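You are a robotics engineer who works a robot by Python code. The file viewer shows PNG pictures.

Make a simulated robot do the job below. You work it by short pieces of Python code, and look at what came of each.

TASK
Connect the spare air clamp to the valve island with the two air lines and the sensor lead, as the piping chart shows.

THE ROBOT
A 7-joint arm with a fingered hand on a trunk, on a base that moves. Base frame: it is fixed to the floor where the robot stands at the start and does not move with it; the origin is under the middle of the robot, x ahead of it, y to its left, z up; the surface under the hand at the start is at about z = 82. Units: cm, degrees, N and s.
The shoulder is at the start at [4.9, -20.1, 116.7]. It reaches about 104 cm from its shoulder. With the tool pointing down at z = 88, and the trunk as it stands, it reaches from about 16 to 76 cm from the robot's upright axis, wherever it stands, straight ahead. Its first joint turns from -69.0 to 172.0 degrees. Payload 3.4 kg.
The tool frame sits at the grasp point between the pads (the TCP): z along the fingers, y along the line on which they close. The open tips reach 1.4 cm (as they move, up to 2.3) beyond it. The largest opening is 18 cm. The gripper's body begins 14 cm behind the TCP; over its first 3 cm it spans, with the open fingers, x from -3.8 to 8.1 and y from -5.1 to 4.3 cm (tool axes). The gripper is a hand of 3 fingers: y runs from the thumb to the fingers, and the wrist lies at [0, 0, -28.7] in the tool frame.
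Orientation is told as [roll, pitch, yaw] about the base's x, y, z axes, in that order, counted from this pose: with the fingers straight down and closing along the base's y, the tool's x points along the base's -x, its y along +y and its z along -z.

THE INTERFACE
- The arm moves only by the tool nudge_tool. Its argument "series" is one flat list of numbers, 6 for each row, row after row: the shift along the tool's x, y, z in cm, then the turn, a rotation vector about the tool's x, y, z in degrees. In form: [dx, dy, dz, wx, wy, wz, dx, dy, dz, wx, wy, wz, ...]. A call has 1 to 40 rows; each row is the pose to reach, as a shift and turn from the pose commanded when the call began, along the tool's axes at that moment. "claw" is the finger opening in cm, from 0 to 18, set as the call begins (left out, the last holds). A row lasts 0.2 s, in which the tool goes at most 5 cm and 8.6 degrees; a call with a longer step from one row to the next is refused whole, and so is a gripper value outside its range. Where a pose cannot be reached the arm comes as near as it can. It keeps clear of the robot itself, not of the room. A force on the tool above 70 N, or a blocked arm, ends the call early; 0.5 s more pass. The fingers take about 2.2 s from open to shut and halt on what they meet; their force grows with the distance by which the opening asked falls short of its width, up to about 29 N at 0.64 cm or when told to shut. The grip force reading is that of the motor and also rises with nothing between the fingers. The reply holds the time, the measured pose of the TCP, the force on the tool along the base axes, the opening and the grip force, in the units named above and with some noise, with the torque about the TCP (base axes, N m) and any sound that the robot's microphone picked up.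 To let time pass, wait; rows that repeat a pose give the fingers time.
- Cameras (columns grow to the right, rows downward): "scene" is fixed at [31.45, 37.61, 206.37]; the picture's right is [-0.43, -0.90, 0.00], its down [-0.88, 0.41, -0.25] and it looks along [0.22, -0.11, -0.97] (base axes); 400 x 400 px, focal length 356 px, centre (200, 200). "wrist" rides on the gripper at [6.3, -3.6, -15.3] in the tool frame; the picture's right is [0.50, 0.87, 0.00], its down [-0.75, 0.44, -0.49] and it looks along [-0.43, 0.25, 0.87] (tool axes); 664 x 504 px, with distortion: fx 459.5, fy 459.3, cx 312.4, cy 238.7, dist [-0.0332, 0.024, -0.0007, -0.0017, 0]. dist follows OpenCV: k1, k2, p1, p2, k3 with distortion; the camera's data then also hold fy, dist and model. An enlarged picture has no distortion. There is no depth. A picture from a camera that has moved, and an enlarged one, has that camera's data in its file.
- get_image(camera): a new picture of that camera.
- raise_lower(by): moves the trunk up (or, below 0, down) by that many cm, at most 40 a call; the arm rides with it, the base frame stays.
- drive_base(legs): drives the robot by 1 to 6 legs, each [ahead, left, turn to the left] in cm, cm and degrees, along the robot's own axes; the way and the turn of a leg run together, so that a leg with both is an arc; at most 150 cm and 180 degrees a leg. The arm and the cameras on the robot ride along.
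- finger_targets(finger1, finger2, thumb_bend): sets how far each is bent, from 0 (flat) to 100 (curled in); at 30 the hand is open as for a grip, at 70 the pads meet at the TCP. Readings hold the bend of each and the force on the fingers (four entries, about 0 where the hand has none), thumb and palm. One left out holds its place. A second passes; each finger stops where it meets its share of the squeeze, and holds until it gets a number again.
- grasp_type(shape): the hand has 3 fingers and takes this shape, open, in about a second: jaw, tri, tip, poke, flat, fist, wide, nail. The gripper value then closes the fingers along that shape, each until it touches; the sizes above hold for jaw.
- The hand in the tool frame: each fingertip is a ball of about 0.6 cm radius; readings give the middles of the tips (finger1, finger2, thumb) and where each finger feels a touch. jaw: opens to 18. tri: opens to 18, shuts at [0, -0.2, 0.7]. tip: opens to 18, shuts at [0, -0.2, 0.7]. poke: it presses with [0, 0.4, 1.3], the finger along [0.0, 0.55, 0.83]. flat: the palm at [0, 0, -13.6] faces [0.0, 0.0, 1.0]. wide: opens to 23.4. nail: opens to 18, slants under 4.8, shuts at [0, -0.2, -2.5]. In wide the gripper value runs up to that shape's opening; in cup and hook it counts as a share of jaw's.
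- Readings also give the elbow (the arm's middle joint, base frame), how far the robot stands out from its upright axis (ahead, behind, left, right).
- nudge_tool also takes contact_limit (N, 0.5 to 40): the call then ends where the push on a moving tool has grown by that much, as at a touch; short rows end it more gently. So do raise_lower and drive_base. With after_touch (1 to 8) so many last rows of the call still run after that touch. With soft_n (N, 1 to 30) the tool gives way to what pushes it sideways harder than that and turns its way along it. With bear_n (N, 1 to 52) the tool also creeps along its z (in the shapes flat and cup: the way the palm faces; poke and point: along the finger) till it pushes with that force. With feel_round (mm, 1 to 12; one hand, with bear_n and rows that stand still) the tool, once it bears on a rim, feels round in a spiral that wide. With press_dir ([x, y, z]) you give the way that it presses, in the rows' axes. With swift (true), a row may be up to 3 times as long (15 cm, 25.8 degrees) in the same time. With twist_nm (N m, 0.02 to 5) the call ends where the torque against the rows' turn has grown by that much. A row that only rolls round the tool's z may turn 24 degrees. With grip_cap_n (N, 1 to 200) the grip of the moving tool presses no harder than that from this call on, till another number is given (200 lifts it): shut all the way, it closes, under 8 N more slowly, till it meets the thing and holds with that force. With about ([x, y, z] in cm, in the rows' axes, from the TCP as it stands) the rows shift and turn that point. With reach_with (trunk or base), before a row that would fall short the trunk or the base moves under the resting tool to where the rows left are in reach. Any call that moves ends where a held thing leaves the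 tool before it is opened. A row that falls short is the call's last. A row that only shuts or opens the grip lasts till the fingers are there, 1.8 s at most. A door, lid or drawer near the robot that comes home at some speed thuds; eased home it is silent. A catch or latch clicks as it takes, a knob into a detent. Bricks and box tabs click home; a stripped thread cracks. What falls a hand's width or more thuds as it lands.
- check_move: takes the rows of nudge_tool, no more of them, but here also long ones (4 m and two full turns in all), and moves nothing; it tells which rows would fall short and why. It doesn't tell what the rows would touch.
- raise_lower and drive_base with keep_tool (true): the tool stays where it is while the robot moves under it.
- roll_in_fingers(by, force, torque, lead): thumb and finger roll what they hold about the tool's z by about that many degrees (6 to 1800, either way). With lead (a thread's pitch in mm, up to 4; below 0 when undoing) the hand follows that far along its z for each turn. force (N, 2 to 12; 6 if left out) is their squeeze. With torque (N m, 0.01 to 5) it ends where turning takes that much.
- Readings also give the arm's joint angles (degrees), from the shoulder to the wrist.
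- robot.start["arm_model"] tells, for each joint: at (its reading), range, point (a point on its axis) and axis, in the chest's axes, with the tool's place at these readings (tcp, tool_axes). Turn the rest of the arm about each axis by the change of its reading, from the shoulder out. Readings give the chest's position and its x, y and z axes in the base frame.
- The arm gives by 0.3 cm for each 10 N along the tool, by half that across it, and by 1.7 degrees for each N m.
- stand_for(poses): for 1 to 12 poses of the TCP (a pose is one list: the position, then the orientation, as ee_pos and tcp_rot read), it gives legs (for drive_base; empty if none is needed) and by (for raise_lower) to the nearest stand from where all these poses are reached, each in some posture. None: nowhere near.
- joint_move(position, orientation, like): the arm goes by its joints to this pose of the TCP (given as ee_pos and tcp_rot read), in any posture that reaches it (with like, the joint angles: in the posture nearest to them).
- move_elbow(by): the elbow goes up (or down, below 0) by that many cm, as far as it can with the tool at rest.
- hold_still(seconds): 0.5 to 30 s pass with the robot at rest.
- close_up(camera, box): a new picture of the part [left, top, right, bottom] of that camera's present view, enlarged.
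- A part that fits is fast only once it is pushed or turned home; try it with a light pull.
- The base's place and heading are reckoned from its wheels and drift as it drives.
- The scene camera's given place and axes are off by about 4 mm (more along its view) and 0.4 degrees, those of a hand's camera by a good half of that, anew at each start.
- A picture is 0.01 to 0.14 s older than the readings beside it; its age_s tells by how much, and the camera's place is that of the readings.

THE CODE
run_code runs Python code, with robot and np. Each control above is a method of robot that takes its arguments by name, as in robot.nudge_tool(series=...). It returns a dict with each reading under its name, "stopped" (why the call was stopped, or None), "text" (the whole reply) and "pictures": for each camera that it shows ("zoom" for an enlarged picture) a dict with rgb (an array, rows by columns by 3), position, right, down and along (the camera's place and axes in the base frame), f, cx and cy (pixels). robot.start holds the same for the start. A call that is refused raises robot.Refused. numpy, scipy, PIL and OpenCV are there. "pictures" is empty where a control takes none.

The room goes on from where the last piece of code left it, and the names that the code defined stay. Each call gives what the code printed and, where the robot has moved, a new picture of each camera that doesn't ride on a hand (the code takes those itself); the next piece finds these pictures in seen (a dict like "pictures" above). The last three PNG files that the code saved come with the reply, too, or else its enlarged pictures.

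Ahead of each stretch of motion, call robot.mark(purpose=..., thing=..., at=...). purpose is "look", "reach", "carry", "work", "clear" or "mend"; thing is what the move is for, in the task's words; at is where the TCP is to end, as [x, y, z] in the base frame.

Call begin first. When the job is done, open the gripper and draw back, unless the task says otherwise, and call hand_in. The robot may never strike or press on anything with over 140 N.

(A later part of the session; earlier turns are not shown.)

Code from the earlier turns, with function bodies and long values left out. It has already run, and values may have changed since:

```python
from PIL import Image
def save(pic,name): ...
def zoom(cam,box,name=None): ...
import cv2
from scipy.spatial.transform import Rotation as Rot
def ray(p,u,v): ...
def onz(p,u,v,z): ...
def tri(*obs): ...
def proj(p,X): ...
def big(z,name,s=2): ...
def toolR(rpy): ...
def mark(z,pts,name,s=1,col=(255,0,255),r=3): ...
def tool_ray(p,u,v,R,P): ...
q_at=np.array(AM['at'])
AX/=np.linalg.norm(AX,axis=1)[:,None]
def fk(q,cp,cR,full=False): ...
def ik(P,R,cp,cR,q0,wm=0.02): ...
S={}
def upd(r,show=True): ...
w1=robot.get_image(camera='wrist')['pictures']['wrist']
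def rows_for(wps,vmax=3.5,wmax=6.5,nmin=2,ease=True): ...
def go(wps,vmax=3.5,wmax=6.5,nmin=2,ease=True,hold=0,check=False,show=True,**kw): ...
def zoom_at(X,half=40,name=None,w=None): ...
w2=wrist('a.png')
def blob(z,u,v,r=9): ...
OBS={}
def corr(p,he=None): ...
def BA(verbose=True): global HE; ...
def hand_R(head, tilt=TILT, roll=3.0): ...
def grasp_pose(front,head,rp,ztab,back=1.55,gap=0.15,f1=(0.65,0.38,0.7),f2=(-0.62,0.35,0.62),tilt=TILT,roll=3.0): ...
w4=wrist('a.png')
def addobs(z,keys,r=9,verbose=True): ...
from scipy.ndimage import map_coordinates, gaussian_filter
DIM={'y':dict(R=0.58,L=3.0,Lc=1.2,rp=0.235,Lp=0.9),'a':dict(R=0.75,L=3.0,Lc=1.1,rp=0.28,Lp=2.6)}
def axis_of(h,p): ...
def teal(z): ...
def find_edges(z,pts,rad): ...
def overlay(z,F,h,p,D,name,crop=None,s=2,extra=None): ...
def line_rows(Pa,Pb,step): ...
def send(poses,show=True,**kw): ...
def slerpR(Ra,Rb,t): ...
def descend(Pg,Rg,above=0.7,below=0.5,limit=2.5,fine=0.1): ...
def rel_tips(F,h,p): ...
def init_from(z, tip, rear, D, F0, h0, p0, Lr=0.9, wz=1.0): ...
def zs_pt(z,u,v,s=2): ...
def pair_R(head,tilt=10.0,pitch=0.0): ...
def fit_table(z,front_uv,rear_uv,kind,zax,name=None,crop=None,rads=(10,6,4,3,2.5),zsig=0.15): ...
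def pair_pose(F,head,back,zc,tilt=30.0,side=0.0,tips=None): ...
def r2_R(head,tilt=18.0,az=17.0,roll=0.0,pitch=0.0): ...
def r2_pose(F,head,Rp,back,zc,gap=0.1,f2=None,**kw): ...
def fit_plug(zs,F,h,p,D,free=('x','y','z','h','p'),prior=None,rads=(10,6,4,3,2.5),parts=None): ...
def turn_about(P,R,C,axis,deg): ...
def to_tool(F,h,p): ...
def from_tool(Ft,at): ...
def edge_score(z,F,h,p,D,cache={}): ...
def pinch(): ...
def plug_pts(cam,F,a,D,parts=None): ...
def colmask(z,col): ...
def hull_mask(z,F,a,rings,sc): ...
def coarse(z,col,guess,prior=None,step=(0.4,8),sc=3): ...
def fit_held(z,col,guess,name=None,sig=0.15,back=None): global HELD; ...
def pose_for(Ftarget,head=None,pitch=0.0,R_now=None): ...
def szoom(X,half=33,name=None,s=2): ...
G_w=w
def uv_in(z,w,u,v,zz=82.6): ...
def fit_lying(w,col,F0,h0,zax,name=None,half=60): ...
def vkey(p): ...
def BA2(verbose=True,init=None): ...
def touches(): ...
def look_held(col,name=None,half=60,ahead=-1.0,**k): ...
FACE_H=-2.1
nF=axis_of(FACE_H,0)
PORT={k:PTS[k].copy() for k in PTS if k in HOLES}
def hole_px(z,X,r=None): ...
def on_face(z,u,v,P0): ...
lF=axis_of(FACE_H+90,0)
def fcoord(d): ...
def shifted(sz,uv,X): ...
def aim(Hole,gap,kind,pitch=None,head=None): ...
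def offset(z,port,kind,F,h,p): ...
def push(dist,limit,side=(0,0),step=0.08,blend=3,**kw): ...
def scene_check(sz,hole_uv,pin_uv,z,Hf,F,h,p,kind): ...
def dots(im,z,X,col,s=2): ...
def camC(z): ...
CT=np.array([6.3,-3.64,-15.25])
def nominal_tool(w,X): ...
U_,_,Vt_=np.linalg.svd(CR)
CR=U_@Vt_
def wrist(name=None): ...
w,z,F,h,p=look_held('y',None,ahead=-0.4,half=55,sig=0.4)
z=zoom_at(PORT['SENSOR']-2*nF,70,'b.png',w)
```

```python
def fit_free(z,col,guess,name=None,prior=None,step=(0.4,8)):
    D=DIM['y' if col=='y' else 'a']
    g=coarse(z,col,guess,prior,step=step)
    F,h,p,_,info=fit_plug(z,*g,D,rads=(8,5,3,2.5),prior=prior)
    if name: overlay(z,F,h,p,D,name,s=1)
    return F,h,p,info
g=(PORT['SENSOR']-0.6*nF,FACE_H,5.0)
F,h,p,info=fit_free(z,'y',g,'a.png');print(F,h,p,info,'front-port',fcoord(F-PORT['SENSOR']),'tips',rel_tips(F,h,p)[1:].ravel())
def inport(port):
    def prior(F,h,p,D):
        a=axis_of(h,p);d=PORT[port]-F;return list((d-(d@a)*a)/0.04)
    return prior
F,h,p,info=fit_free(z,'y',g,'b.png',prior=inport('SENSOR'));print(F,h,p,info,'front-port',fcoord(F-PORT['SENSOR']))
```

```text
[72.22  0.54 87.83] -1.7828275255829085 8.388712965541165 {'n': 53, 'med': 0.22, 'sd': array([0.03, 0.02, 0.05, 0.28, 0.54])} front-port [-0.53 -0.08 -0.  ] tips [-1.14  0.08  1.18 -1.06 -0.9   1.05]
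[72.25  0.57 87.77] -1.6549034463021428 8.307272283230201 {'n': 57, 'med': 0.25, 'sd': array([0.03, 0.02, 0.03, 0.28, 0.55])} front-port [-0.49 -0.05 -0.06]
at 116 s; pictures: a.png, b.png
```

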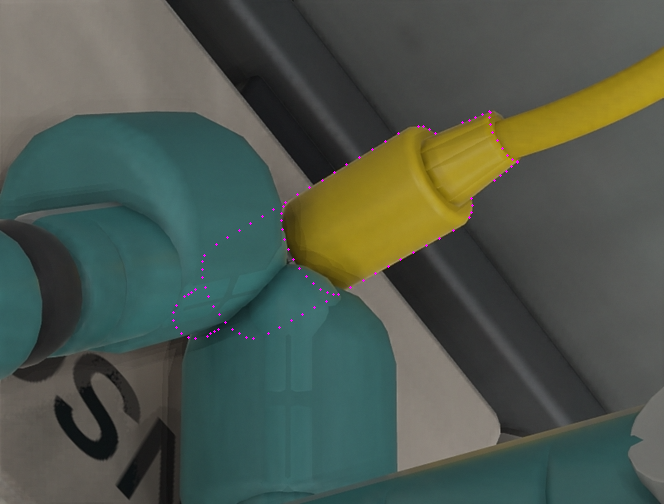

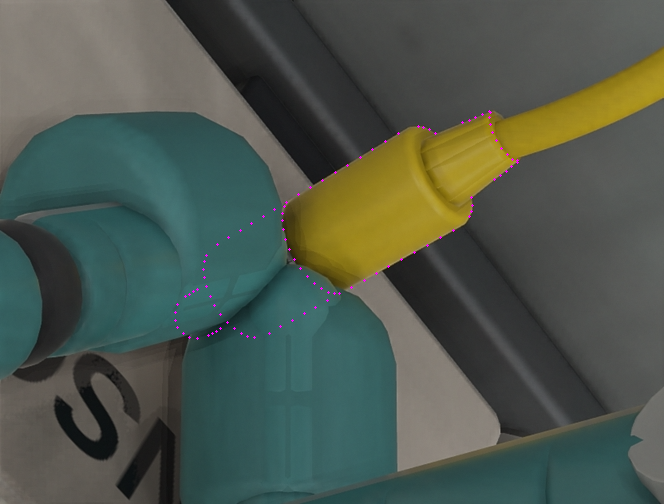

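```python
PF=(F.copy(),h,p)
def tri_pose(C,theta=76.0,head=None,az=90.0):
    R=r2_R(FACE_H if head is None else head,tilt=theta,az=az);return C-R@np.array([0,0,0.7]),R
C=F-2.2*axis_of(h,p)
Pt,Rt=tri_pose(C)
P1=S['P']+[-0.3,0,1.2];P2=S['P']+[-3.0,0,3.0]
wps=[(P1,S['R']),(P2,slerpR(S['R'],Rt,0.1)),(Pt+[-3.0,0,4.0],Rt),(Pt,Rt)]
go(wps,vmax=1.5,wmax=6,check=True)
r=S['r'];cp=np.array(r['chest position']);cR=np.array(r['chest axes']).T;q=np.array(r['joint angles'])
for t in np.linspace(0,1,7)[1:]:
    q,e=ik(P2+(Pt-P2)*t,slerpR(S['R'],Rt,t),cp,cR,q,wm=0.005);pts=fk(q,cp,cR,True)[2];print(q.round(0),round(e,2),'elbow',pts[3].round(0),'wrist',pts[5].round(0))
```

```text
21 every row is in reach
fingertips at the last pose, as now bent (base frame): [[63.2, 4.7, 91.3], [69.8, 0.9, 87.3], [70.3, 0.6, 88.1]]
[ 57.  55. -76. 102.  38. -65. -64.] 0.0 elbow [ 22. -15. 120.] wrist [ 53.   4. 116.]
[ 50.  56. -75. 103.  21. -61. -66.] 0.0 elbow [ 20. -15. 117.] wrist [ 50.   5. 112.]
[ 43.  55. -73. 102.   5. -56. -68.] 0.0 elbow [ 18. -15. 115.] wrist [ 47.   6. 108.]
[ 35.  55. -71.  97. -13. -49. -68.] 0.0 elbow [ 16. -15. 113.] wrist [ 44.   5. 104.]
[ 29.  54. -67.  90. -33. -41. -64.] 0.0 elbow [ 14. -15. 111.] wrist [43.  4. 99.]
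[ 25.  52. -62.  81. -60. -33. -52.] 0.0 elbow [ 13. -14. 110.] wrist [42.  2. 95.]
at 116 s; pictures: scene
```

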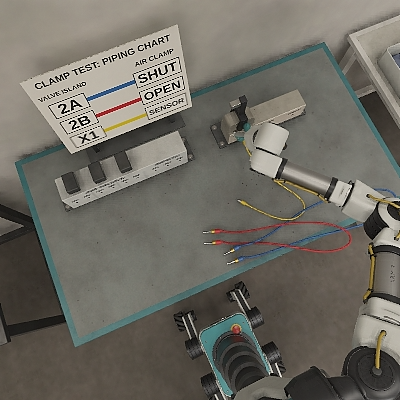

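```python
def wrist_low(q,cp,cR):
    P,Rt_,pts=fk(q,cp,cR,True)
    R=np.eye(3)
    for i in range(5): R=R@Rot.from_rotvec(AX[i]*np.radians(q[i]-q_at[i])).as_matrix()
    ax=cR@R@AX[5];c=pts[5]
    lows=[(c+s*ax)[2]-5.8*np.sqrt(1-ax[2]**2) for s in (-12.5,6)]
    return np.round(lows,1),(c-6.6*ax).round(0),ax
print(wrist_low(np.array(r['joint angles']),cp,cR))
for th in (65,70,76):
    Pt,Rt=tri_pose(C,th);q=np.array(r['joint angles'])
    for t in np.linspace(0,1,7)[1:]: q,e=ik(P2+(Pt-P2)*t,slerpR(S['R'],Rt,t),cp,cR,q,wm=0.005)
    print(th,q.round(0),wrist_low(q,cp,cR))
    for q0 in ([50,55,-80,85,-20,-35,-70.],[10,52,-45,81,-90,-45,-30.]):
        q,e=ik(Pt,Rt,cp,cR,np.array(q0),wm=0.0005);print('    ',q.round(0),round(e,2),fk(q,cp,cR,True)[2][3].round(0),wrist_low(q,cp,cR))
```

```text
(array([106.3, 112.2]), array([ 54.,   7., 114.]), array([ 0.62, -0.72,  0.32]))
65 [ 29.  55. -65.  89. -29. -33. -79.] (array([ 86.1, 102.5]), array([41.,  0., 94.]), array([0.42, 0.18, 0.89]))
     [ 41.  58. -82.  89. -32. -35. -67.] 0.0 [ 16. -16. 115.] (array([ 86.3, 101.6]), array([41., -1., 94.]), array([0.4 , 0.38, 0.83]))
     [ 19.  50. -50.  90. -25. -31. -92.] 0.0 [ 12. -13. 108.] (array([ 86.1, 102.8]), array([41.,  2., 94.]), array([ 0.42, -0.06,  0.91]))
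70 [ 26.  54. -62.  86. -43. -32. -67.] (array([83.8, 99.8]), array([40., -1., 92.]), array([0.33, 0.37, 0.87]))
     [ 39.  57. -82.  85. -44. -36. -56.] 0.0 [ 16. -16. 114.] (array([84.1, 98.5]), array([40., -2., 92.]), array([0.3 , 0.55, 0.78]))
     [ 18.  49. -50.  86. -41. -29. -77.] 0.0 [ 11. -13. 108.] (array([ 83.7, 100.7]), array([40.,  0., 91.]), array([0.34, 0.21, 0.92]))
76 [ 25.  52. -62.  81. -60. -33. -52.] (array([81.2, 95.5]), array([40., -2., 89.]), array([0.21, 0.6 , 0.77]))
     [ 37.  55. -81.  81. -57. -39. -45.] 0.0 [ 16. -15. 113.] (array([81.8, 94.5]), array([40., -3., 90.]), array([0.2 , 0.7 , 0.69]))
     [ 17.  48. -48.  80. -62. -27. -59.] 0.0 [ 11. -12. 107.] (array([80.9, 96.4]), array([40., -2., 89.]), array([0.23, 0.5 , 0.84]))
at 116 s; pictures: none, as the robot has not moved
```

```python
def sym_pose(C,head,tilt=40.0,tips=None,r=None):
    R=r2_R(head,tilt=tilt,az=30.0)
    M=np.array([-0.866,-0.5,0])*0.5*r+[0,0,0.72] if r is not None else np.array(S['r']['fingertips'])[1:].mean(0)
    return C-R@M,R
F,h,p=PF
C=F-3.55*axis_of(h,p)+[0,0,0.08]
Pt,Rt=sym_pose(C,FACE_H,r=0.9)
robot.mark(purpose='reach',thing='sensor lead plug in SENSOR',at=[float(x) for x in Pt])
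go([(S['P']+[-0.3,0,0.9],S['R']),(Pt+[0,0,2.2],Rt)],vmax=0.8,wmax=4,grip_cap_n=4)
r=upd(robot.finger_targets(finger1=100,finger2=65,thumb_bend=65))
w=wrist('b.png');z=zoom_at(PORT['SENSOR']-2*nF,60,None,w)
F,h,p,info=fit_free(z,'y',PF,'a.png');print(F,h,p,info,'front-port',fcoord(F-PORT['SENSOR']),'tips',rel_tips(F,h,p)[1:].ravel())
```

```text
t 118.2 P [67.77, 0.86, 89.87] rot [-22.5, -33.6, 34.8] F [-0.1, -0.2, 0.1] T [0.03, 0.0, 0.02] open 7.26 gf 0.1 stopped None
   tips [[-3.84, -2.19, -7.0], [0.57, -0.21, 0.1], [0.07, -0.82, 0.78]] bend [100.0, 74.0, 70.0] ff [0.0, 0.0, 0.1, 0.0, 0.0, 0.0] q [49.0, 59.1, -73.7, 103.4, 28.8, -52.0, -57.1]
t 119.5 P [67.76, 0.85, 89.84] rot [-22.5, -33.6, 34.8] F [0.5, 0.5, 0.3] T [-0.01, -0.04, 0.03] open 7.1 gf 0.1 stopped None
   tips [[-3.84, -2.19, -7.0], [-0.8, 0.51, 0.59], [-0.08, -1.8, 0.71]] bend [100.0, 69.0, 65.0] ff [0.0, 0.0, 0.1, 0.0, 0.0, 0.0] q [49.0, 59.1, -73.7, 103.3, 28.9, -51.9, -57.2]
[72.46  0.53 87.7 ] -3.3735744119349227 10.045870286570239 {'n': 65, 'med': 0.29, 'sd': array([0.06, 0.02, 0.04, 0.25, 0.43])} front-port [-0.29 -0.08 -0.13] tips [-3.48  0.71  2.4  -2.91 -1.64  2.55]
at 120 s; pictures: scene, b.png, a.png
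```

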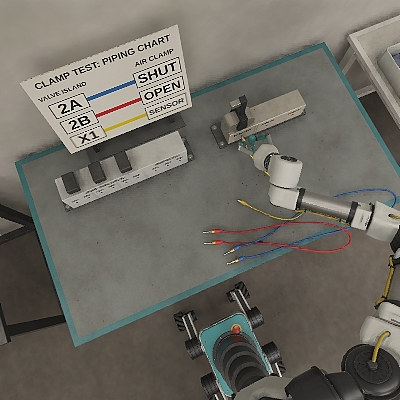

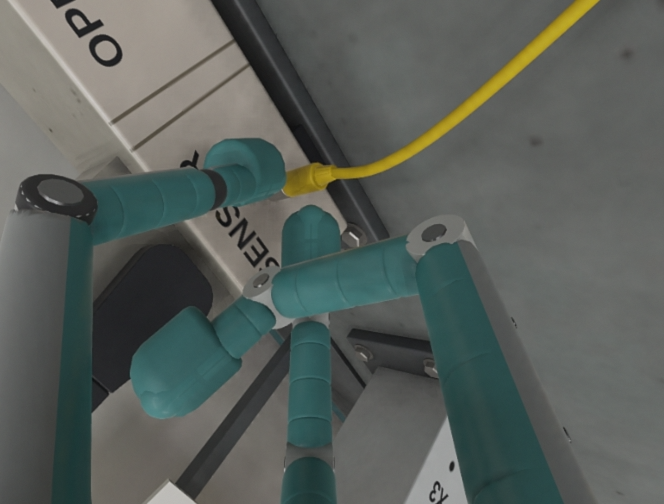

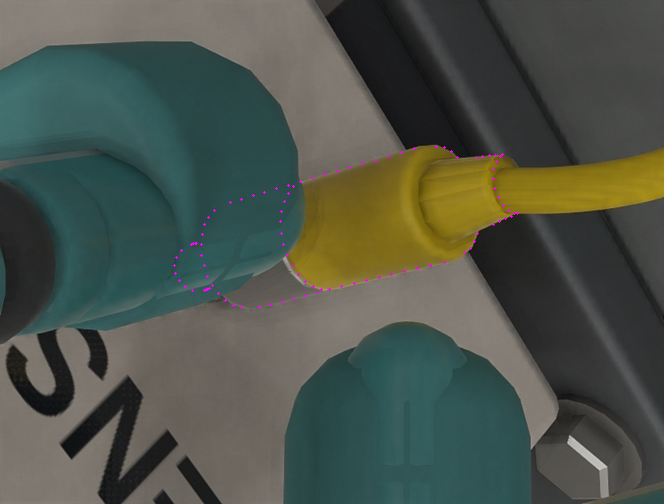

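```python
F,h,p,info=fit_free(z,'y',(F,h,p),None,prior=inport('SENSOR'));print(F,h,p,'front-port',fcoord(F-PORT['SENSOR']))
PF=(F.copy(),h,p)
C=F-3.8*axis_of(h,p)+[0,0,0.08]
Pt,Rt=sym_pose(C,FACE_H,r=0.9)
Pt=Pt+0.1*lF
send([(q,Rt) for q in line_rows(S['P'],Pt+[0,0,1.2],0.5)+line_rows(Pt+[0,0,1.2],Pt,0.2)],contact_limit=1.5);touches()
w=wrist();z=zoom_at(PORT['SENSOR']-2.5*nF,60,None,w)
F,h,p,info=fit_free(z,'y',PF,'a.png',prior=inport('SENSOR'));print(F,h,p,info,'front-port',fcoord(F-PORT['SENSOR']),'tips',rel_tips(F,h,p)[1:].ravel())
```

```text
[72.47  0.5  87.76] -4.54147956679173 12.482087275375777 front-port [-0.27 -0.11 -0.07]
t 122.1 P [67.96, 0.89, 87.43] rot [-23.0, -33.7, 35.0] F [0.3, 0.1, 0.3] T [0.03, -0.03, 0.01] open 7.1 gf 0.3 stopped None
   tips [[-3.84, -2.19, -7.0], [-1.44, 0.91, 0.7], [-0.08, -1.8, 0.71]] bend [100.0, 65.0, 65.0] ff [0.0, 0.0, 0.0, 0.0, 0.0, 0.0] q [46.8, 57.6, -74.0, 100.8, 25.7, -49.8, -55.7]
[72.34  0.56 87.77] -2.7082090078972834 8.806955743572743 {'n': 90, 'med': 0.25, 'sd': array([0.04, 0.01, 0.02, 0.14, 0.23])} front-port [-0.41 -0.06 -0.06] tips [-3.43  1.64  0.04 -3.24 -1.39  0.12]
at 122 s; pictures: scene, a.png
```

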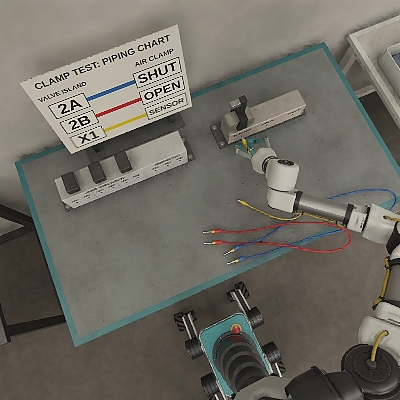

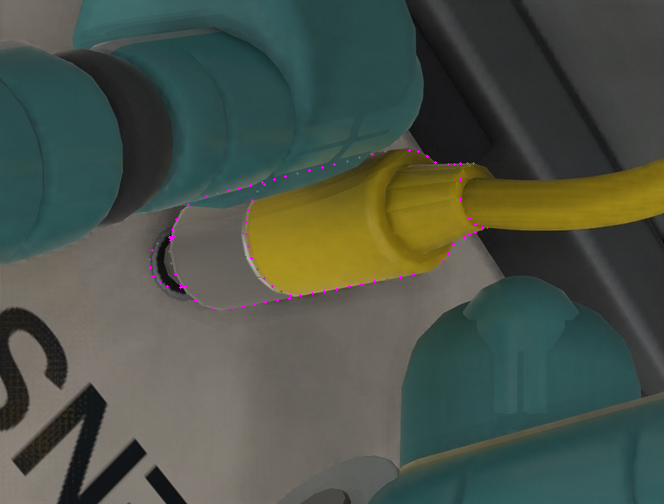

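```python
PF=(F.copy(),h,p)
send([(S['P']+t*(np.array([0,0,0.3])-0.1*lF),S['R']) for t in (0.5,1)],grip_cap_n=8)
r=upd(robot.finger_targets(finger1=100,finger2=69.5,thumb_bend=69));touches();print(r.get('mean force'))
w=wrist();z=zoom_at(PORT['SENSOR']-2.5*nF,60,None,w)
F,h,p,info=fit_free(z,'y',PF,'a.png',prior=inport('SENSOR'));print(F,h,p,info,'front-port',fcoord(F-PORT['SENSOR']),'tips',rel_tips(F,h,p)[1:].ravel())
```

```text
t 122.7 P [67.94, 0.86, 87.57] rot [-23.0, -33.8, 35.0] F [0.6, 0.5, -1.3] T [0.05, 0.03, 0.02] open 7.1 gf 0.2 stopped None
   tips [[-3.84, -2.19, -7.0], [-1.44, 0.91, 0.7], [-0.08, -1.8, 0.71]] bend [100.0, 65.0, 65.0] ff [0.1, 0.1, 0.1, 0.0, 0.1, 0.0] q [47.0, 57.8, -73.9, 101.0, 26.0, -50.0, -55.9]
t 124.2 P [67.89, 0.84, 87.62] rot [-23.0, -33.8, 35.0] F [1.4, -0.7, 0.3] T [0.01, -0.04, 0.0] open 7.16 gf 2.9 stopped None
   tips [[-3.84, -2.19, -7.0], [-0.82, 0.39, 0.67], [0.1, -1.03, 0.64]] bend [100.0, 69.0, 69.0] ff [0.0, 2.5, 0.0, 0.1, 3.0, 0.1] q [47.0, 57.9, -73.9, 101.2, 26.0, -50.0, -55.9]
   touch 1 tip [68.74  1.56 87.44] d [-0.05 -0.47  0.  ]
   touch 2 tip [68.59 -0.13 87.41] d [ 0.2   0.59 -0.03]
[0.16, -0.52, 0.34]
[72.15  0.82 87.65] -12.533014058461038 16.391702704250694 {'n': 27, 'med': 0.13, 'sd': array([0.06, 0.02, 0.03, 0.41, 0.5 ])} front-port [-0.6   0.2  -0.18] tips [-3.39 -0.04  0.68 -3.19 -1.72  0.6 ]
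at 124 s; pictures: scene, a.png
```

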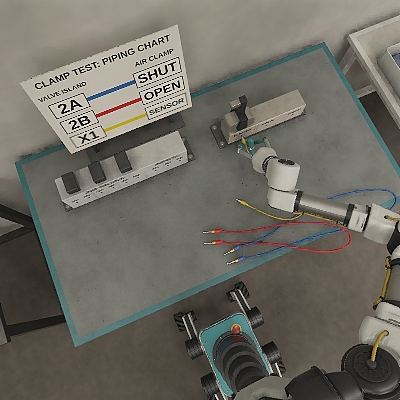

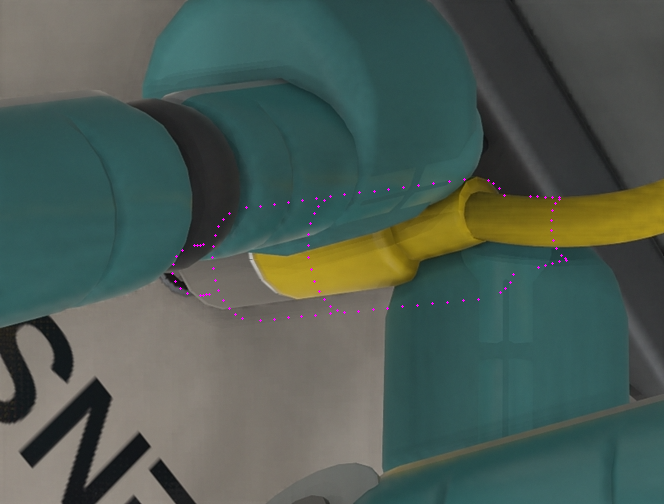

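```python
M=pinch();dd=fcoord(PORT['SENSOR']-M);print(dd)
robot.mark(purpose='work',thing='sensor lead plug into SENSOR',at=[float(x) for x in S['P']+0.8*nF+[0,0,0.4]])
r=push(2.0,16,side=(dd[1],dd[2]+0.03),step=0.08,blend=5);touches();print(r['text'][-300:])
w=wrist();z=zoom_at(PORT['SENSOR']-2.0*nF,50,'a.png',w)
print(fcoord(pinch()-PORT['SENSOR']))
```

```text
[4.04 0.07 0.49]
t 128.5 P [69.45, 1.04, 88.36] rot [-22.9, -34.2, 35.0] F [0.5, 0.3, 0.2] T [0.0, 0.01, 0.02] open 7.3 gf 1.0 stopped stopped in row 20: the held thing left the tool; the commanded pose is now the measured one
   tips [[-3.84, -2.19, -7.0], [-0.78, 0.6, 0.66], [0.03, -1.5, 1.03]] bend [100.0, 69.0, 68.0] ff [0.0, 1.1, 0.1, 0.0, 0.8, 0.0] q [48.3, 56.6, -73.6, 99.3, 27.4, -49.9, -57.2]
   moved 1.51 mean None []
   touch 1 tip [70.2   1.92 88.1 ] d [-0.01 -0.51 -0.21]
   touch 2 tip [70.62 -0.32 88.04] d [ 0.06  0.44 -0.04]

robot x, y, heading: [-1.46, 35.22, -0.4]
stands out: [72.8, 25.5, 25.7, 59.1]
chest position: [-0.5, 34.72, 132.56]
chest axes: [[0.9999, -0.0051, -0.0097], [0.0052, 1.0, 0.0051], [0.0097, -0.0052, 0.9999]]
stopped in row 20: the held thing left the tool; the commanded pose is now the measured one
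[-2.31  0.    0.19]
at 129 s; pictures: scene, a.png
```

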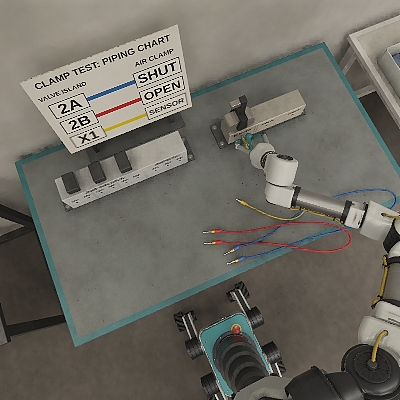

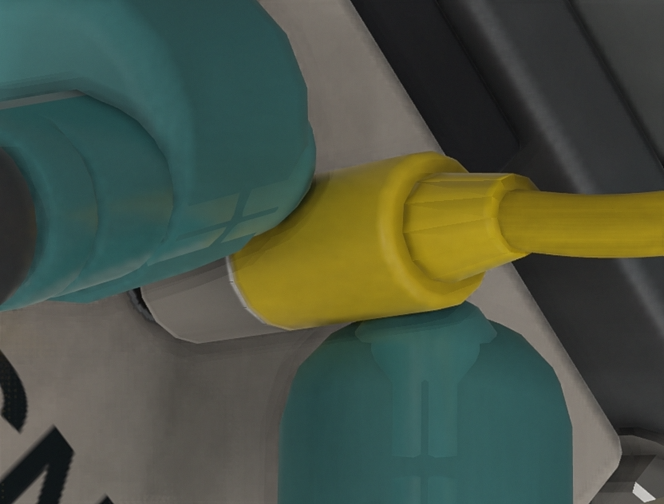

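```python
F,h,p,info=fit_free(z,'y',(PORT['SENSOR']-0.3*nF,FACE_H,2),'a.png',prior=inport('SENSOR'));print(F,h,p,info,'front-port',fcoord(F-PORT['SENSOR']),'tips',rel_tips(F,h,p)[1:].ravel())
F,h,p,info=fit_free(z,'y',(F,h,p),None);print(F,h,p,info,'front-port',fcoord(F-PORT['SENSOR']))
z2=zoom_at(PORT['SENSOR']-0.3*nF,22,'b.png',w)
```

```text
[72.57  0.59 87.89] -2.6729026435187877 4.250786845603814 {'n': 70, 'med': 0.26, 'sd': array([0.04, 0.02, 0.02, 0.14, 0.22])} front-port [-0.18 -0.02  0.06] tips [-2.37  1.11  0.34 -1.86 -1.11  0.24]
[72.56  0.58 87.9 ] -2.62612042893334 4.1561377129280395 {'n': 67, 'med': 0.24, 'sd': array([0.04, 0.02, 0.02, 0.14, 0.23])} front-port [-0.19 -0.03  0.07]
at 129 s; pictures: a.png, b.png
```

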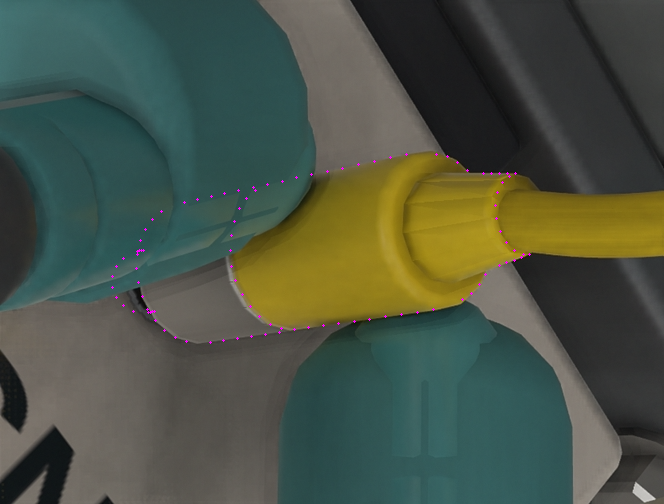

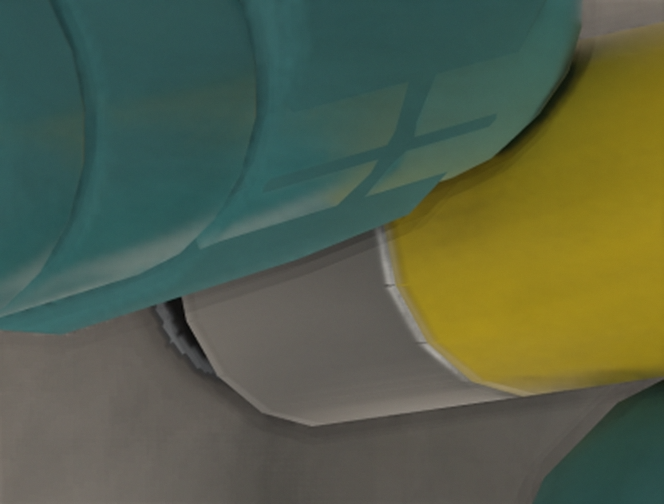

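```python
PF=(F-0.1*nF,h,p)
robot.mark(purpose='mend',thing='sensor lead plug in SENSOR',at=[float(x) for x in S['P']-1.3*nF])
r=upd(robot.finger_targets(finger1=100,finger2=65,thumb_bend=65))
w=wrist()
C=PF[0]-3.55*axis_of(h,p-1)+[0,0,0.05]
Pt,Rt=sym_pose(C,FACE_H,r=0.95)
send([(q,Rt) for q in line_rows(S['P'],Pt,0.4)],grip_cap_n=200)
w=wrist();z=zoom_at(PORT['SENSOR']-2.5*nF,60,None,w)
F,h,p,info=fit_free(z,'y',PF,'a.png',prior=inport('SENSOR'));print(F,h,p,info,'front-port',fcoord(F-PORT['SENSOR']),'tips',rel_tips(F,h,p)[1:].ravel())
```

```text
t 129.5 P [69.41, 1.01, 88.34] rot [-23.1, -34.3, 34.9] F [-0.1, -1.0, 0.0] T [0.0, 0.05, -0.03] open 7.06 gf 0.0 stopped None
   tips [[-3.84, -2.19, -7.0], [-1.47, 0.89, 0.75], [0.05, -1.76, 0.75]] bend [100.0, 65.0, 65.0] ff [0.1, 0.0, 0.0, 0.0, 0.1, 0.0] q [48.3, 56.7, -73.6, 99.3, 27.4, -49.9, -57.3]
t 130.7 P [68.02, 0.82, 88.16] rot [-23.1, -34.3, 34.9] F [-0.2, -0.6, 0.6] T [0.01, 0.0, 0.05] open 7.05 gf 0.1 stopped None
   tips [[-3.84, -2.19, -7.0], [-1.47, 0.89, 0.75], [0.05, -1.76, 0.75]] bend [100.0, 65.0, 65.0] ff [0.0, 0.1, 0.0, 0.0, 0.1, 0.0] q [47.0, 58.0, -73.5, 101.3, 26.1, -49.9, -55.9]
[72.45  0.59 87.82] -0.9365072137127486 4.869124661299231 {'n': 77, 'med': 0.23, 'sd': array([0.05, 0.02, 0.02, 0.15, 0.23])} front-port [-0.3  -0.02 -0.01] tips [-3.25  1.59  0.43 -3.31 -1.46  0.44]
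at 131 s; pictures: scene, a.png
```

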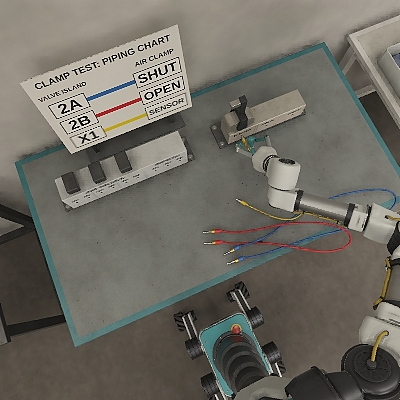

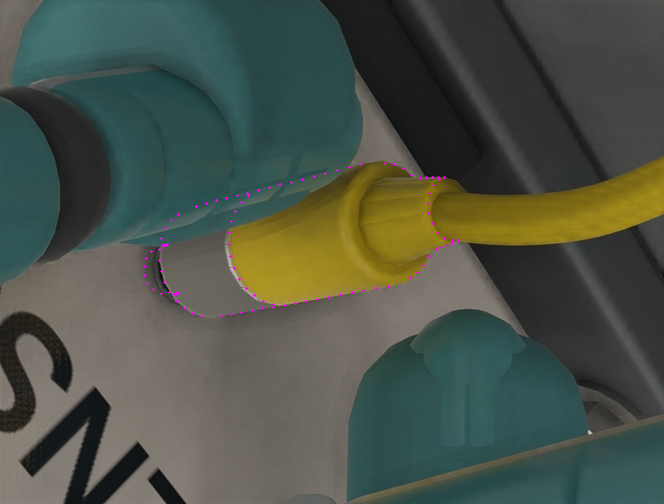

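```python
PF=(F.copy(),h,p)
send([(S['P']+np.array([0,0,-0.12])-0.05*lF,S['R'])])
r=upd(robot.finger_targets(finger1=100,finger2=71,thumb_bend=70));touches();print(r.get('mean force'))
w=wrist();z=zoom_at(PORT['SENSOR']-2.5*nF,60,'a.png',w)
dd=fcoord(PORT['SENSOR']-pinch());print(dd)
```

```text
t 131.3 P [67.98, 0.76, 87.95] rot [-23.1, -34.3, 34.9] F [-0.4, -0.1, -0.4] T [-0.03, 0.02, 0.0] open 7.05 gf 0.1 stopped None
   tips [[-3.84, -2.19, -7.0], [-1.47, 0.89, 0.75], [0.05, -1.76, 0.75]] bend [100.0, 65.0, 65.0] ff [0.0, 0.0, 0.1, 0.1, 0.1, 0.1] q [46.8, 58.1, -73.5, 101.1, 26.0, -49.6, -56.0]
t 132.3 P [67.98, 0.75, 87.98] rot [-23.1, -34.2, 34.8] F [1.3, -0.2, 0.8] T [0.03, -0.01, -0.03] open 7.26 gf 10.6 stopped None
   tips [[-3.84, -2.19, -7.0], [-0.55, 0.49, 0.71], [-0.03, -0.83, 0.8]] bend [100.0, 69.0, 70.0] ff [0.1, 9.9, 0.0, 0.0, 11.2, 0.0] q [46.8, 58.1, -73.5, 101.1, 25.9, -49.7, -55.8]
   touch 1 tip [68.65  1.42 87.59] d [ 0.15 -0.41  0.05]
   touch 2 tip [68.8   0.01 87.66] d [-0.05  0.34  0.05]
[0.37, -0.57, 0.61]
[3.93 0.19 0.28]
at 132 s; pictures: scene, a.png
```

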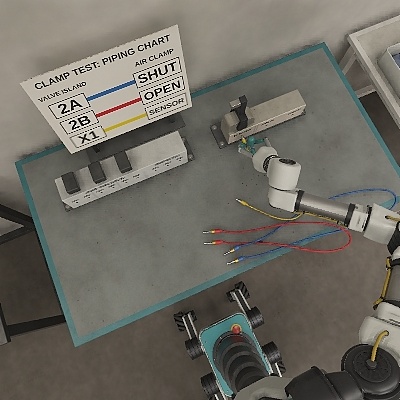

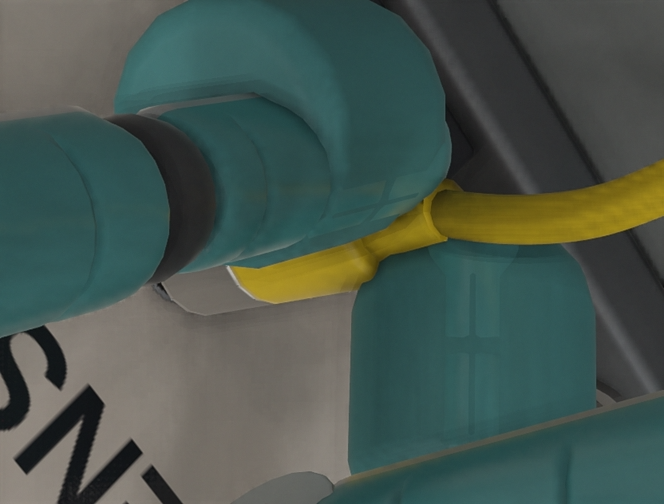

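```python
robot.mark(purpose='work',thing='sensor lead plug into SENSOR',at=[float(x) for x in S['P']+0.7*nF])
r=push(1.7,16,side=(0.08,0.22),step=0.08,blend=4);touches();print(r['text'][-200:])
w=wrist();z=zoom_at(PORT['SENSOR']-2.0*nF,50,'a.png',w);z2=zoom_at(PORT['SENSOR']-0.3*nF,22,'b.png',w)
print(fcoord(pinch()-PORT['SENSOR']))
```

```text
t 136.1 P [68.15, 0.72, 87.72] rot [-22.3, -33.3, 34.2] F [-4.0, -1.6, 1.3] T [0.03, -0.01, -0.07] open 7.31 gf 9.0 stopped stopped in row 16: the force on the tool changed by as much as was asked; the commanded pose now lies on the row's line, as far along as the tool got
   tips [[-3.84, -2.19, -7.0], [-0.49, 0.45, 0.79], [0.03, -0.92, 0.79]] bend [100.0, 70.0, 70.0] ff [0.1, 7.4, 0.0, 0.0, 10.6, 0.0] q [47.6, 57.3, -73.7, 100.4, 27.7, -50.8, -56.8]
   moved 0.07 mean None []
   touch 1 tip [68.83  1.32 87.24] d [-0.02 -0.38  0.1 ]
   touch 2 tip [68.95 -0.13 87.38] d [0.17 0.32 0.11]
 [0.0049, 1.0, 0.0054], [0.0088, -0.0054, 0.9999]]
stopped in row 16: the force on the tool changed by as much as was asked; the commanded pose now lies on the row's line, as far along as the tool got
[-3.84 -0.19 -0.62]
at 136 s; pictures: scene, a.png, b.png
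```

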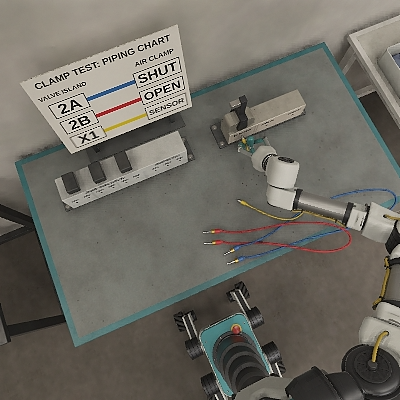

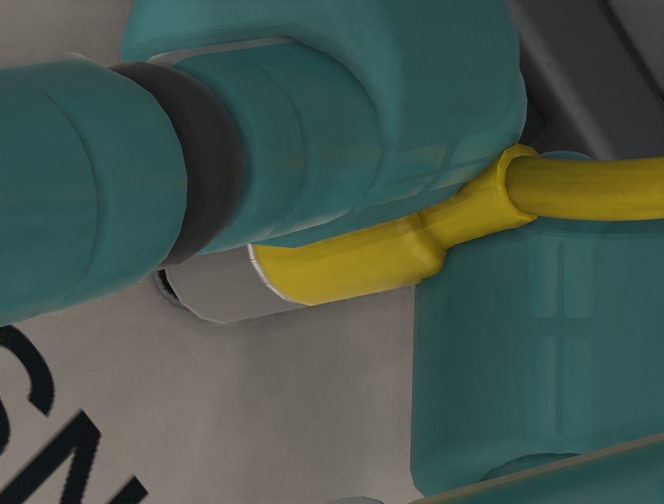

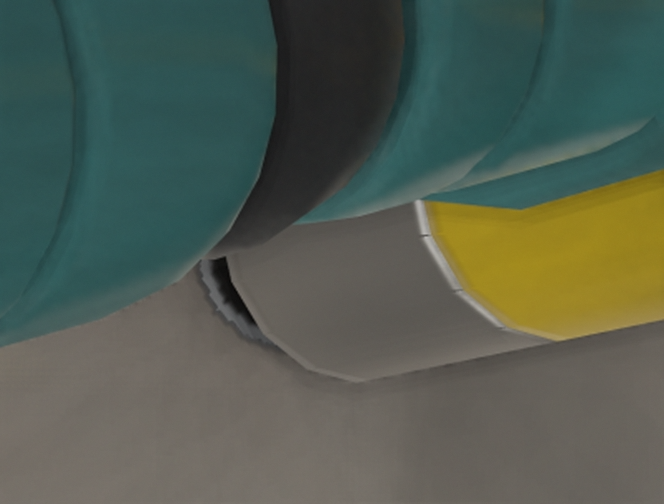

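```python
def fit_in(z,col,port,gap,h,p,name=None,search=True):
    D=DIM['y' if col=='y' else 'a'];P0=PORT[port]
    if search:
        H,Wd=z['rgb'].shape[:2];sc=2
        rs=lambda m: cv2.resize(m.astype(np.float32)[:H//sc*sc,:Wd//sc*sc],(Wd//sc,H//sc),interpolation=cv2.INTER_AREA)
        best=None
        for g_ in gap+np.array([-0.3,-0.15,0,0.15,0.3]):
            for h_ in h+np.arange(-6,6.1,1.5):
                for p_ in p+np.arange(-7.5,7.6,1.5):
                    s=edge_score(z,P0-g_*axis_of(h_,p_),h_,p_,D)
                    if best is None or s>best[0]: best=(s,g_,h_,p_)
        _,gap,h,p=best
    def prior(F,h,p,D):
        a=axis_of(h,p);d=P0-F;return list((d-(d@a)*a)/0.02)
    F,h,p,_,info=fit_plug(z,P0-gap*axis_of(h,p),h,p,D,rads=(6,4,3,2.5),prior=prior)
    print('in port: gap %.2f yaw %.1f pitch %.1f'%((P0-F)@nF,h-FACE_H,p),fcoord(F-P0),info['n'],info['med'],'tips',rel_tips(F,h,p)[1:].ravel())
    if name: overlay(z,F,h,p,D,name,s=1)
    return F,h,p
F,h,p=fit_in(z,'y','SENSOR',0.33,FACE_H,7,'a.png')
```

```text
in port: gap 0.21 yaw -0.6 pitch 8.9 [-0.21 -0.07 -0.03] 46 0.16 tips [-3.78  0.56 -0.08 -3.58 -0.89  0.04]
at 136 s; pictures: a.png
```

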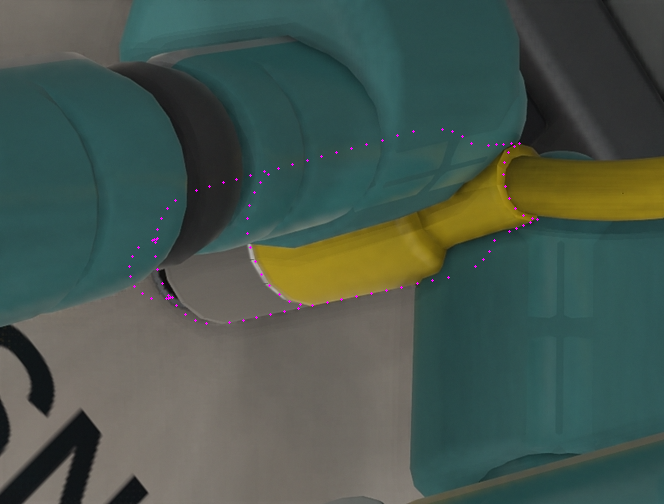

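```python
def step(fwd,left=0,up=0,n=None,hold=2,**kw):
    d=fwd*nF+left*lF+np.array([0,0,up]);n=n or max(2,int(np.ceil(np.linalg.norm(d)/0.12)))
    r=send([(S['P']+d*(i+1)/n,S['R']) for i in range(n)]+[(S['P']+d,S['R'])]*hold,**kw)
    print('   mean',r.get('mean force'),[l for l in r['text'].split('\n') if any(k in l for k in('sound','hear','click','snap'))]);return r
def look_in(col,port,name='a.png',half=55):
    global PF
    w=wrist();z=zoom_at(PORT[port]-2.0*nF,half,None,w)
    F,h,p=fit_in(z,col,port,(PORT[port]-PF[0])@nF,PF[1],PF[2],name);PF=(F,h,p)
    return w,z
PF=(F,h,4.0)
step(0.35,0.03,0.6)
w,z=look_in('y','SENSOR');z2=zoom_at(PORT['SENSOR']-0.3*nF,22,'b.png',w)
```

```text
t 137.9 P [68.27, 0.67, 87.94] rot [-22.2, -33.0, 34.0] F [-7.2, -2.2, -1.3] T [0.0, 0.05, -0.08] open 7.2 gf 11.3 stopped None
   tips [[-3.84, -2.19, -7.0], [-0.34, 0.54, 0.71], [-0.08, -0.66, 0.68]] bend [100.0, 70.0, 69.0] ff [0.1, 9.8, 0.0, 0.1, 13.3, 0.0] q [48.1, 57.3, -73.6, 100.4, 28.5, -51.2, -57.4]
   mean [-6.67, -1.09, -1.09] []
in port: gap 0.23 yaw -0.1 pitch 1.5 [-0.23 -0.08 -0.01] 42 0.16 tips [-3.79  0.44 -0.34 -3.52 -0.73 -0.08]
at 138 s; pictures: scene, a.png, b.png
```

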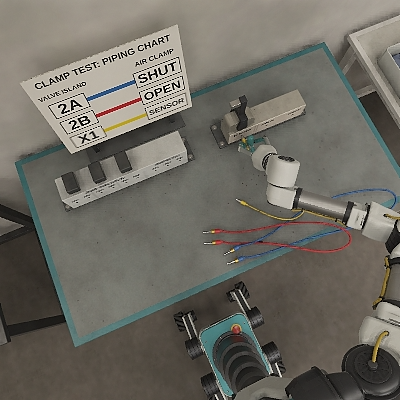

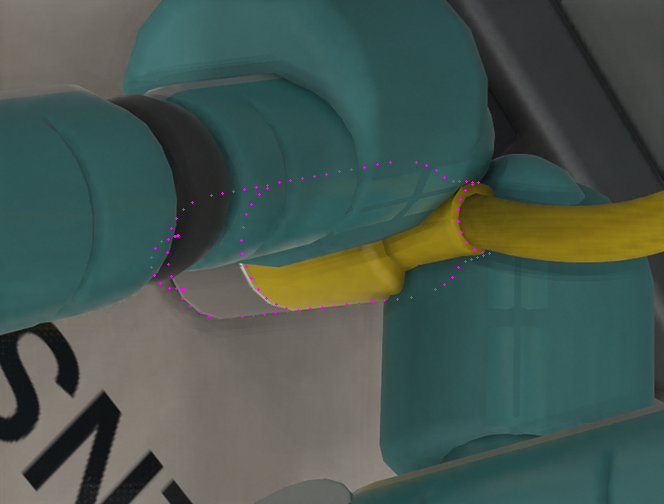

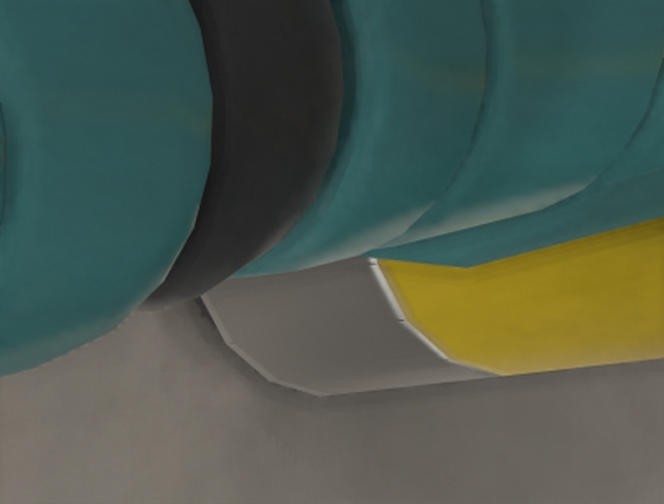

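```python
def face_map(z,P0,half=(3.5,3.0),res=0.02):
    ys=np.arange(half[0],-half[0],-res);zs=np.arange(half[1],-half[1],-res)
    Y,Z=np.meshgrid(ys,zs);X=P0+Y[...,None]*lF+Z[...,None]*np.array([0,0,1.])
    uv=proj(z,X.reshape(-1,3)).reshape(*Y.shape,2).astype(np.float32)
    im=cv2.remap(np.asarray(z['rgb']).astype(np.uint8),uv[...,0],uv[...,1],cv2.INTER_LINEAR)
    ok=cv2.remap((~teal(z)).astype(np.uint8),uv[...,0],uv[...,1],cv2.INTER_NEAREST)>0
    return im,ok
zr=OBS['SENSOR'][-1][0];Hr=on_face(zr,*OBS['SENSOR'][-1][1:],PORT['SENSOR'])
ref,okr=face_map(zr,Hr)
zc=zoom_at(PORT['SENSOR']+[0,0,0.8],60,None,w)
cur,okc=face_map(zc,PORT['SENSOR'])
Image.fromarray(np.hstack([ref,cur,(ref//2+cur//2)])).save('a.png')
def face_shift(ref,okr,cur,okc,res=0.02,R=20):
    dark=lambda im:(gaussian_filter(im.astype(float).mean(2),1)<48).astype(float)
    a,b=dark(ref),dark(cur);best=None
    for dy in range(-R,R+1):
        for dx in range(-R,R+1):
            bs=np.roll(b,(-dy,-dx),(0,1));m=okr&np.roll(okc,(-dy,-dx),(0,1));s=((a*bs)[m].sum())/np.sqrt(a[m].sum()*bs[m].sum()+1)
            if best is None or s>best[0]: best=(s,-dx*res,-dy*res)
    return best
s,dl,du=face_shift(ref,okr,cur,okc);print(s,dl,du)
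P_save=PORT['SENSOR'].copy();PORT['SENSOR']=P_save+dl*lF+[0,0,du]
fit_in(z,'y','SENSOR',0.2,FACE_H,1.5,'b.png');PORT['SENSOR']=P_save
```

```text
0.7077038152245045 -0.1 0.02
in port: gap 0.27 yaw -0.0 pitch 1.4 [-0.27  0.   -0.  ] 43 0.19 tips [-3.75  0.46 -0.37 -3.49 -0.71 -0.11]
at 138 s; pictures: a.png, b.png
```

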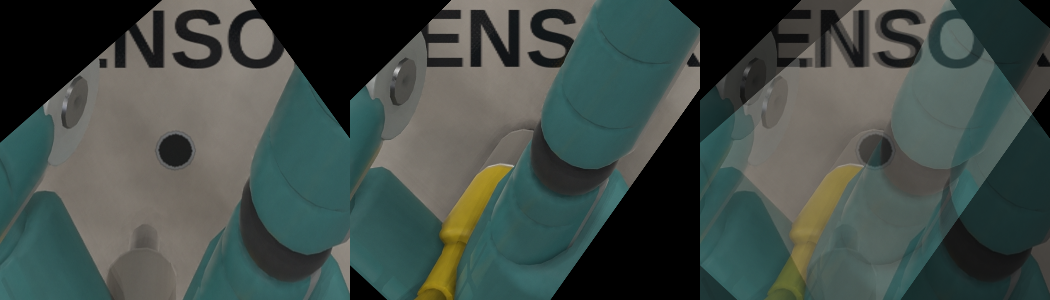

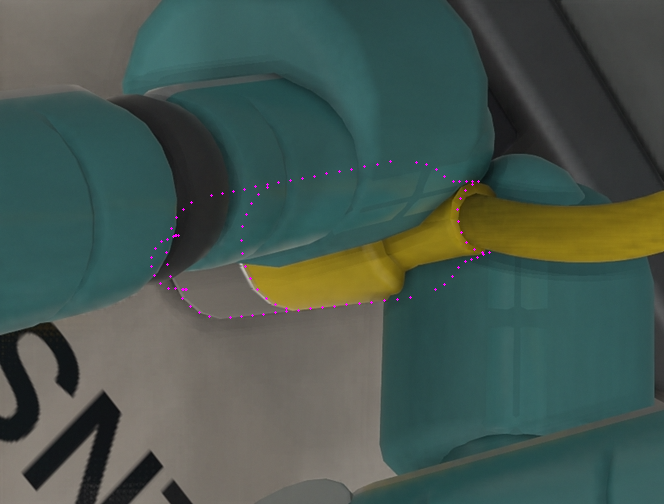

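```python
step(0.7,0.0,0.4);touches()
w,z=look_in('y','SENSOR');z2=zoom_at(PORT['SENSOR']-0.3*nF,22,'b.png',w)
```

```text
t 140.3 P [69.26, 0.41, 88.11] rot [-22.0, -32.8, 34.0] F [-1.3, -2.9, -7.6] T [-0.02, 0.03, -0.02] open 7.12 gf 6.0 stopped None
   tips [[-3.84, -2.19, -7.0], [-1.87, 0.59, 1.15], [-0.06, -0.21, 0.44]] bend [100.0, 64.0, 72.0] ff [0.1, 3.5, 0.0, 0.0, 8.3, 0.1] q [49.0, 56.5, -73.7, 99.2, 29.5, -51.4, -58.5]
   mean [-3.46, -2.74, -5.49] []
   touch 1 tip [71.08  1.78 88.04] d [-0.21 -0.49  0.11]
   touch 2 tip [69.65  0.24 87.87] d [0.11 0.04 0.25]
in port: gap -0.13 yaw 0.3 pitch 7.7 [0.13 0.01 0.02] 32 0.24 tips [-1.77  1.15  0.35 -3.16 -0.43  0.36]
at 141 s; pictures: scene, a.png, b.png
```

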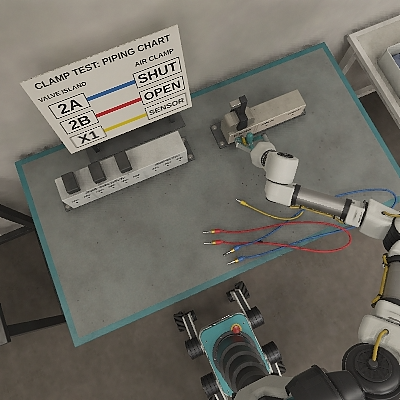

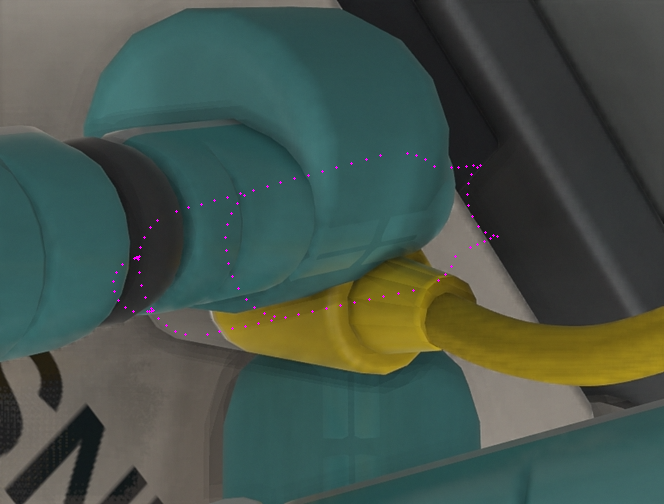

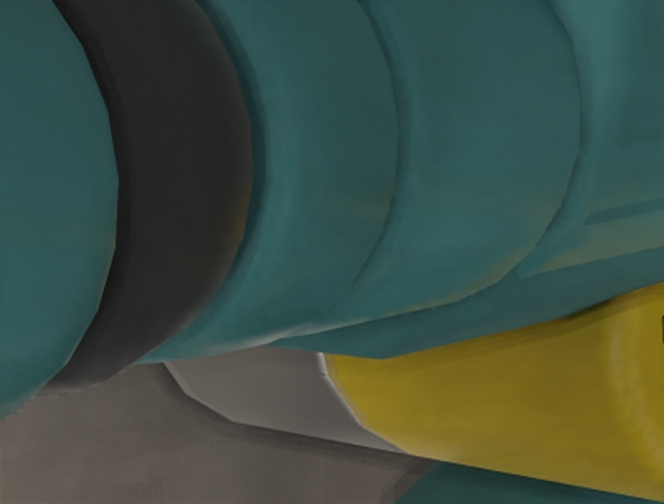

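```python
robot.mark(purpose='mend',thing='sensor lead plug in SENSOR',at=[float(x) for x in S['P']+[-0.2,0,-0.6]])
step(-0.2,0.0,-0.6,hold=0)
r=upd(robot.finger_targets(finger1=100,finger2=62,thumb_bend=62));touches()
PF=(PORT['SENSOR']-0.3*nF,FACE_H,0)
w,z=look_in('y','SENSOR');save(z,'b.png')
```

```text
t 142.0 P [69.06, 0.54, 87.82] rot [-22.4, -33.1, 34.2] F [-0.4, -3.2, -4.1] T [-0.01, 0.01, 0.09] open 7.13 gf 4.6 stopped None
   tips [[-3.84, -2.19, -7.0], [-2.08, 0.39, 1.09], [-0.06, -0.21, 0.44]] bend [100.0, 64.0, 72.0] ff [0.0, 3.2, 0.0, 0.1, 6.2, 0.0] q [48.6, 56.5, -73.6, 99.1, 28.9, -50.9, -58.2]
   mean None []
t 143.3 P [69.28, 0.83, 88.09] rot [-22.4, -33.3, 34.2] F [0.2, -0.4, 0.3] T [-0.03, -0.01, 0.0] open 7.07 gf 0.0 stopped None
   tips [[-3.84, -2.19, -7.0], [-2.04, 1.25, 0.8], [0.01, -2.49, 0.71]] bend [100.0, 62.0, 62.0] ff [0.0, 0.0, 0.0, 0.0, 0.0, 0.0] q [48.6, 56.5, -73.5, 99.1, 28.9, -50.8, -58.1]
in port: gap 0.09 yaw -1.6 pitch -1.8 [-0.09 -0.07  0.07] 100 0.22 tips [-1.97  2.03  0.19 -1.87 -2.23  0.32]
at 143 s; pictures: scene, a.png, b.png
```

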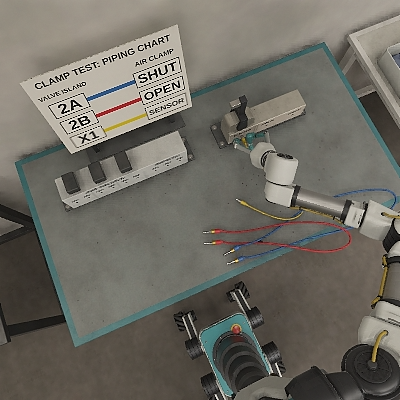

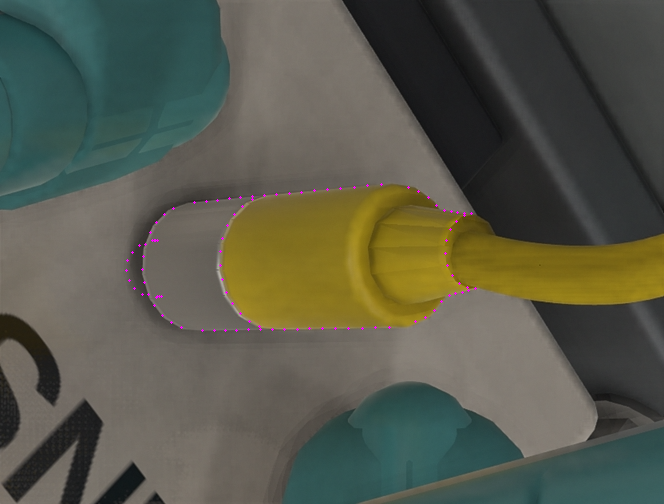

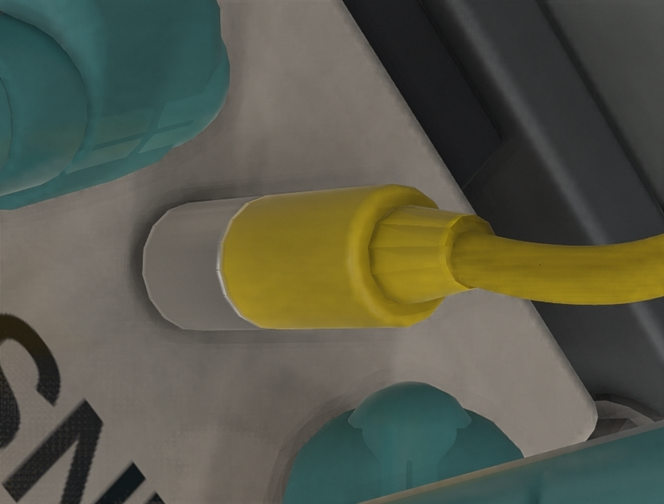

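```python
REF={'SENSOR':(ref,okr)}
def gap_now(col,port,w,z,name=None):
    global PF
    zc=zoom_at(PORT[port]+[0,0,0.8],65,None,w);cur,okc=face_map(zc,PORT[port])
    s,dl,du=face_shift(*REF[port],cur,okc,R=14);print('face shift %.2f left %.2f up %.2f'%(s,dl,du))
    P_save=PORT[port].copy();PORT[port]=P_save+dl*lF+[0,0,du]
    try: F,h,p=fit_in(z,col,port,(P_save-PF[0])@nF,PF[1],PF[2],None,search=False)
    finally: PORT[port]=P_save
    if name:
        ro=np.roll(cur,(int(round(du/0.02)),int(round(dl/0.02))),(0,1));Image.fromarray(np.hstack([ro,REF[port][0]//2+ro//2])).resize((1400,600)).save(name)
    return F,h,p
gap_now('y','SENSOR',w,z,'a.png')
```

```text
face shift 0.80 left -0.14 up 0.06
in port: gap 0.10 yaw -1.6 pitch -1.8 [-0.1   0.07  0.01] 100 0.21 tips [-1.96  2.03  0.18 -1.86 -2.23  0.32]
at 143 s; pictures: a.png
```

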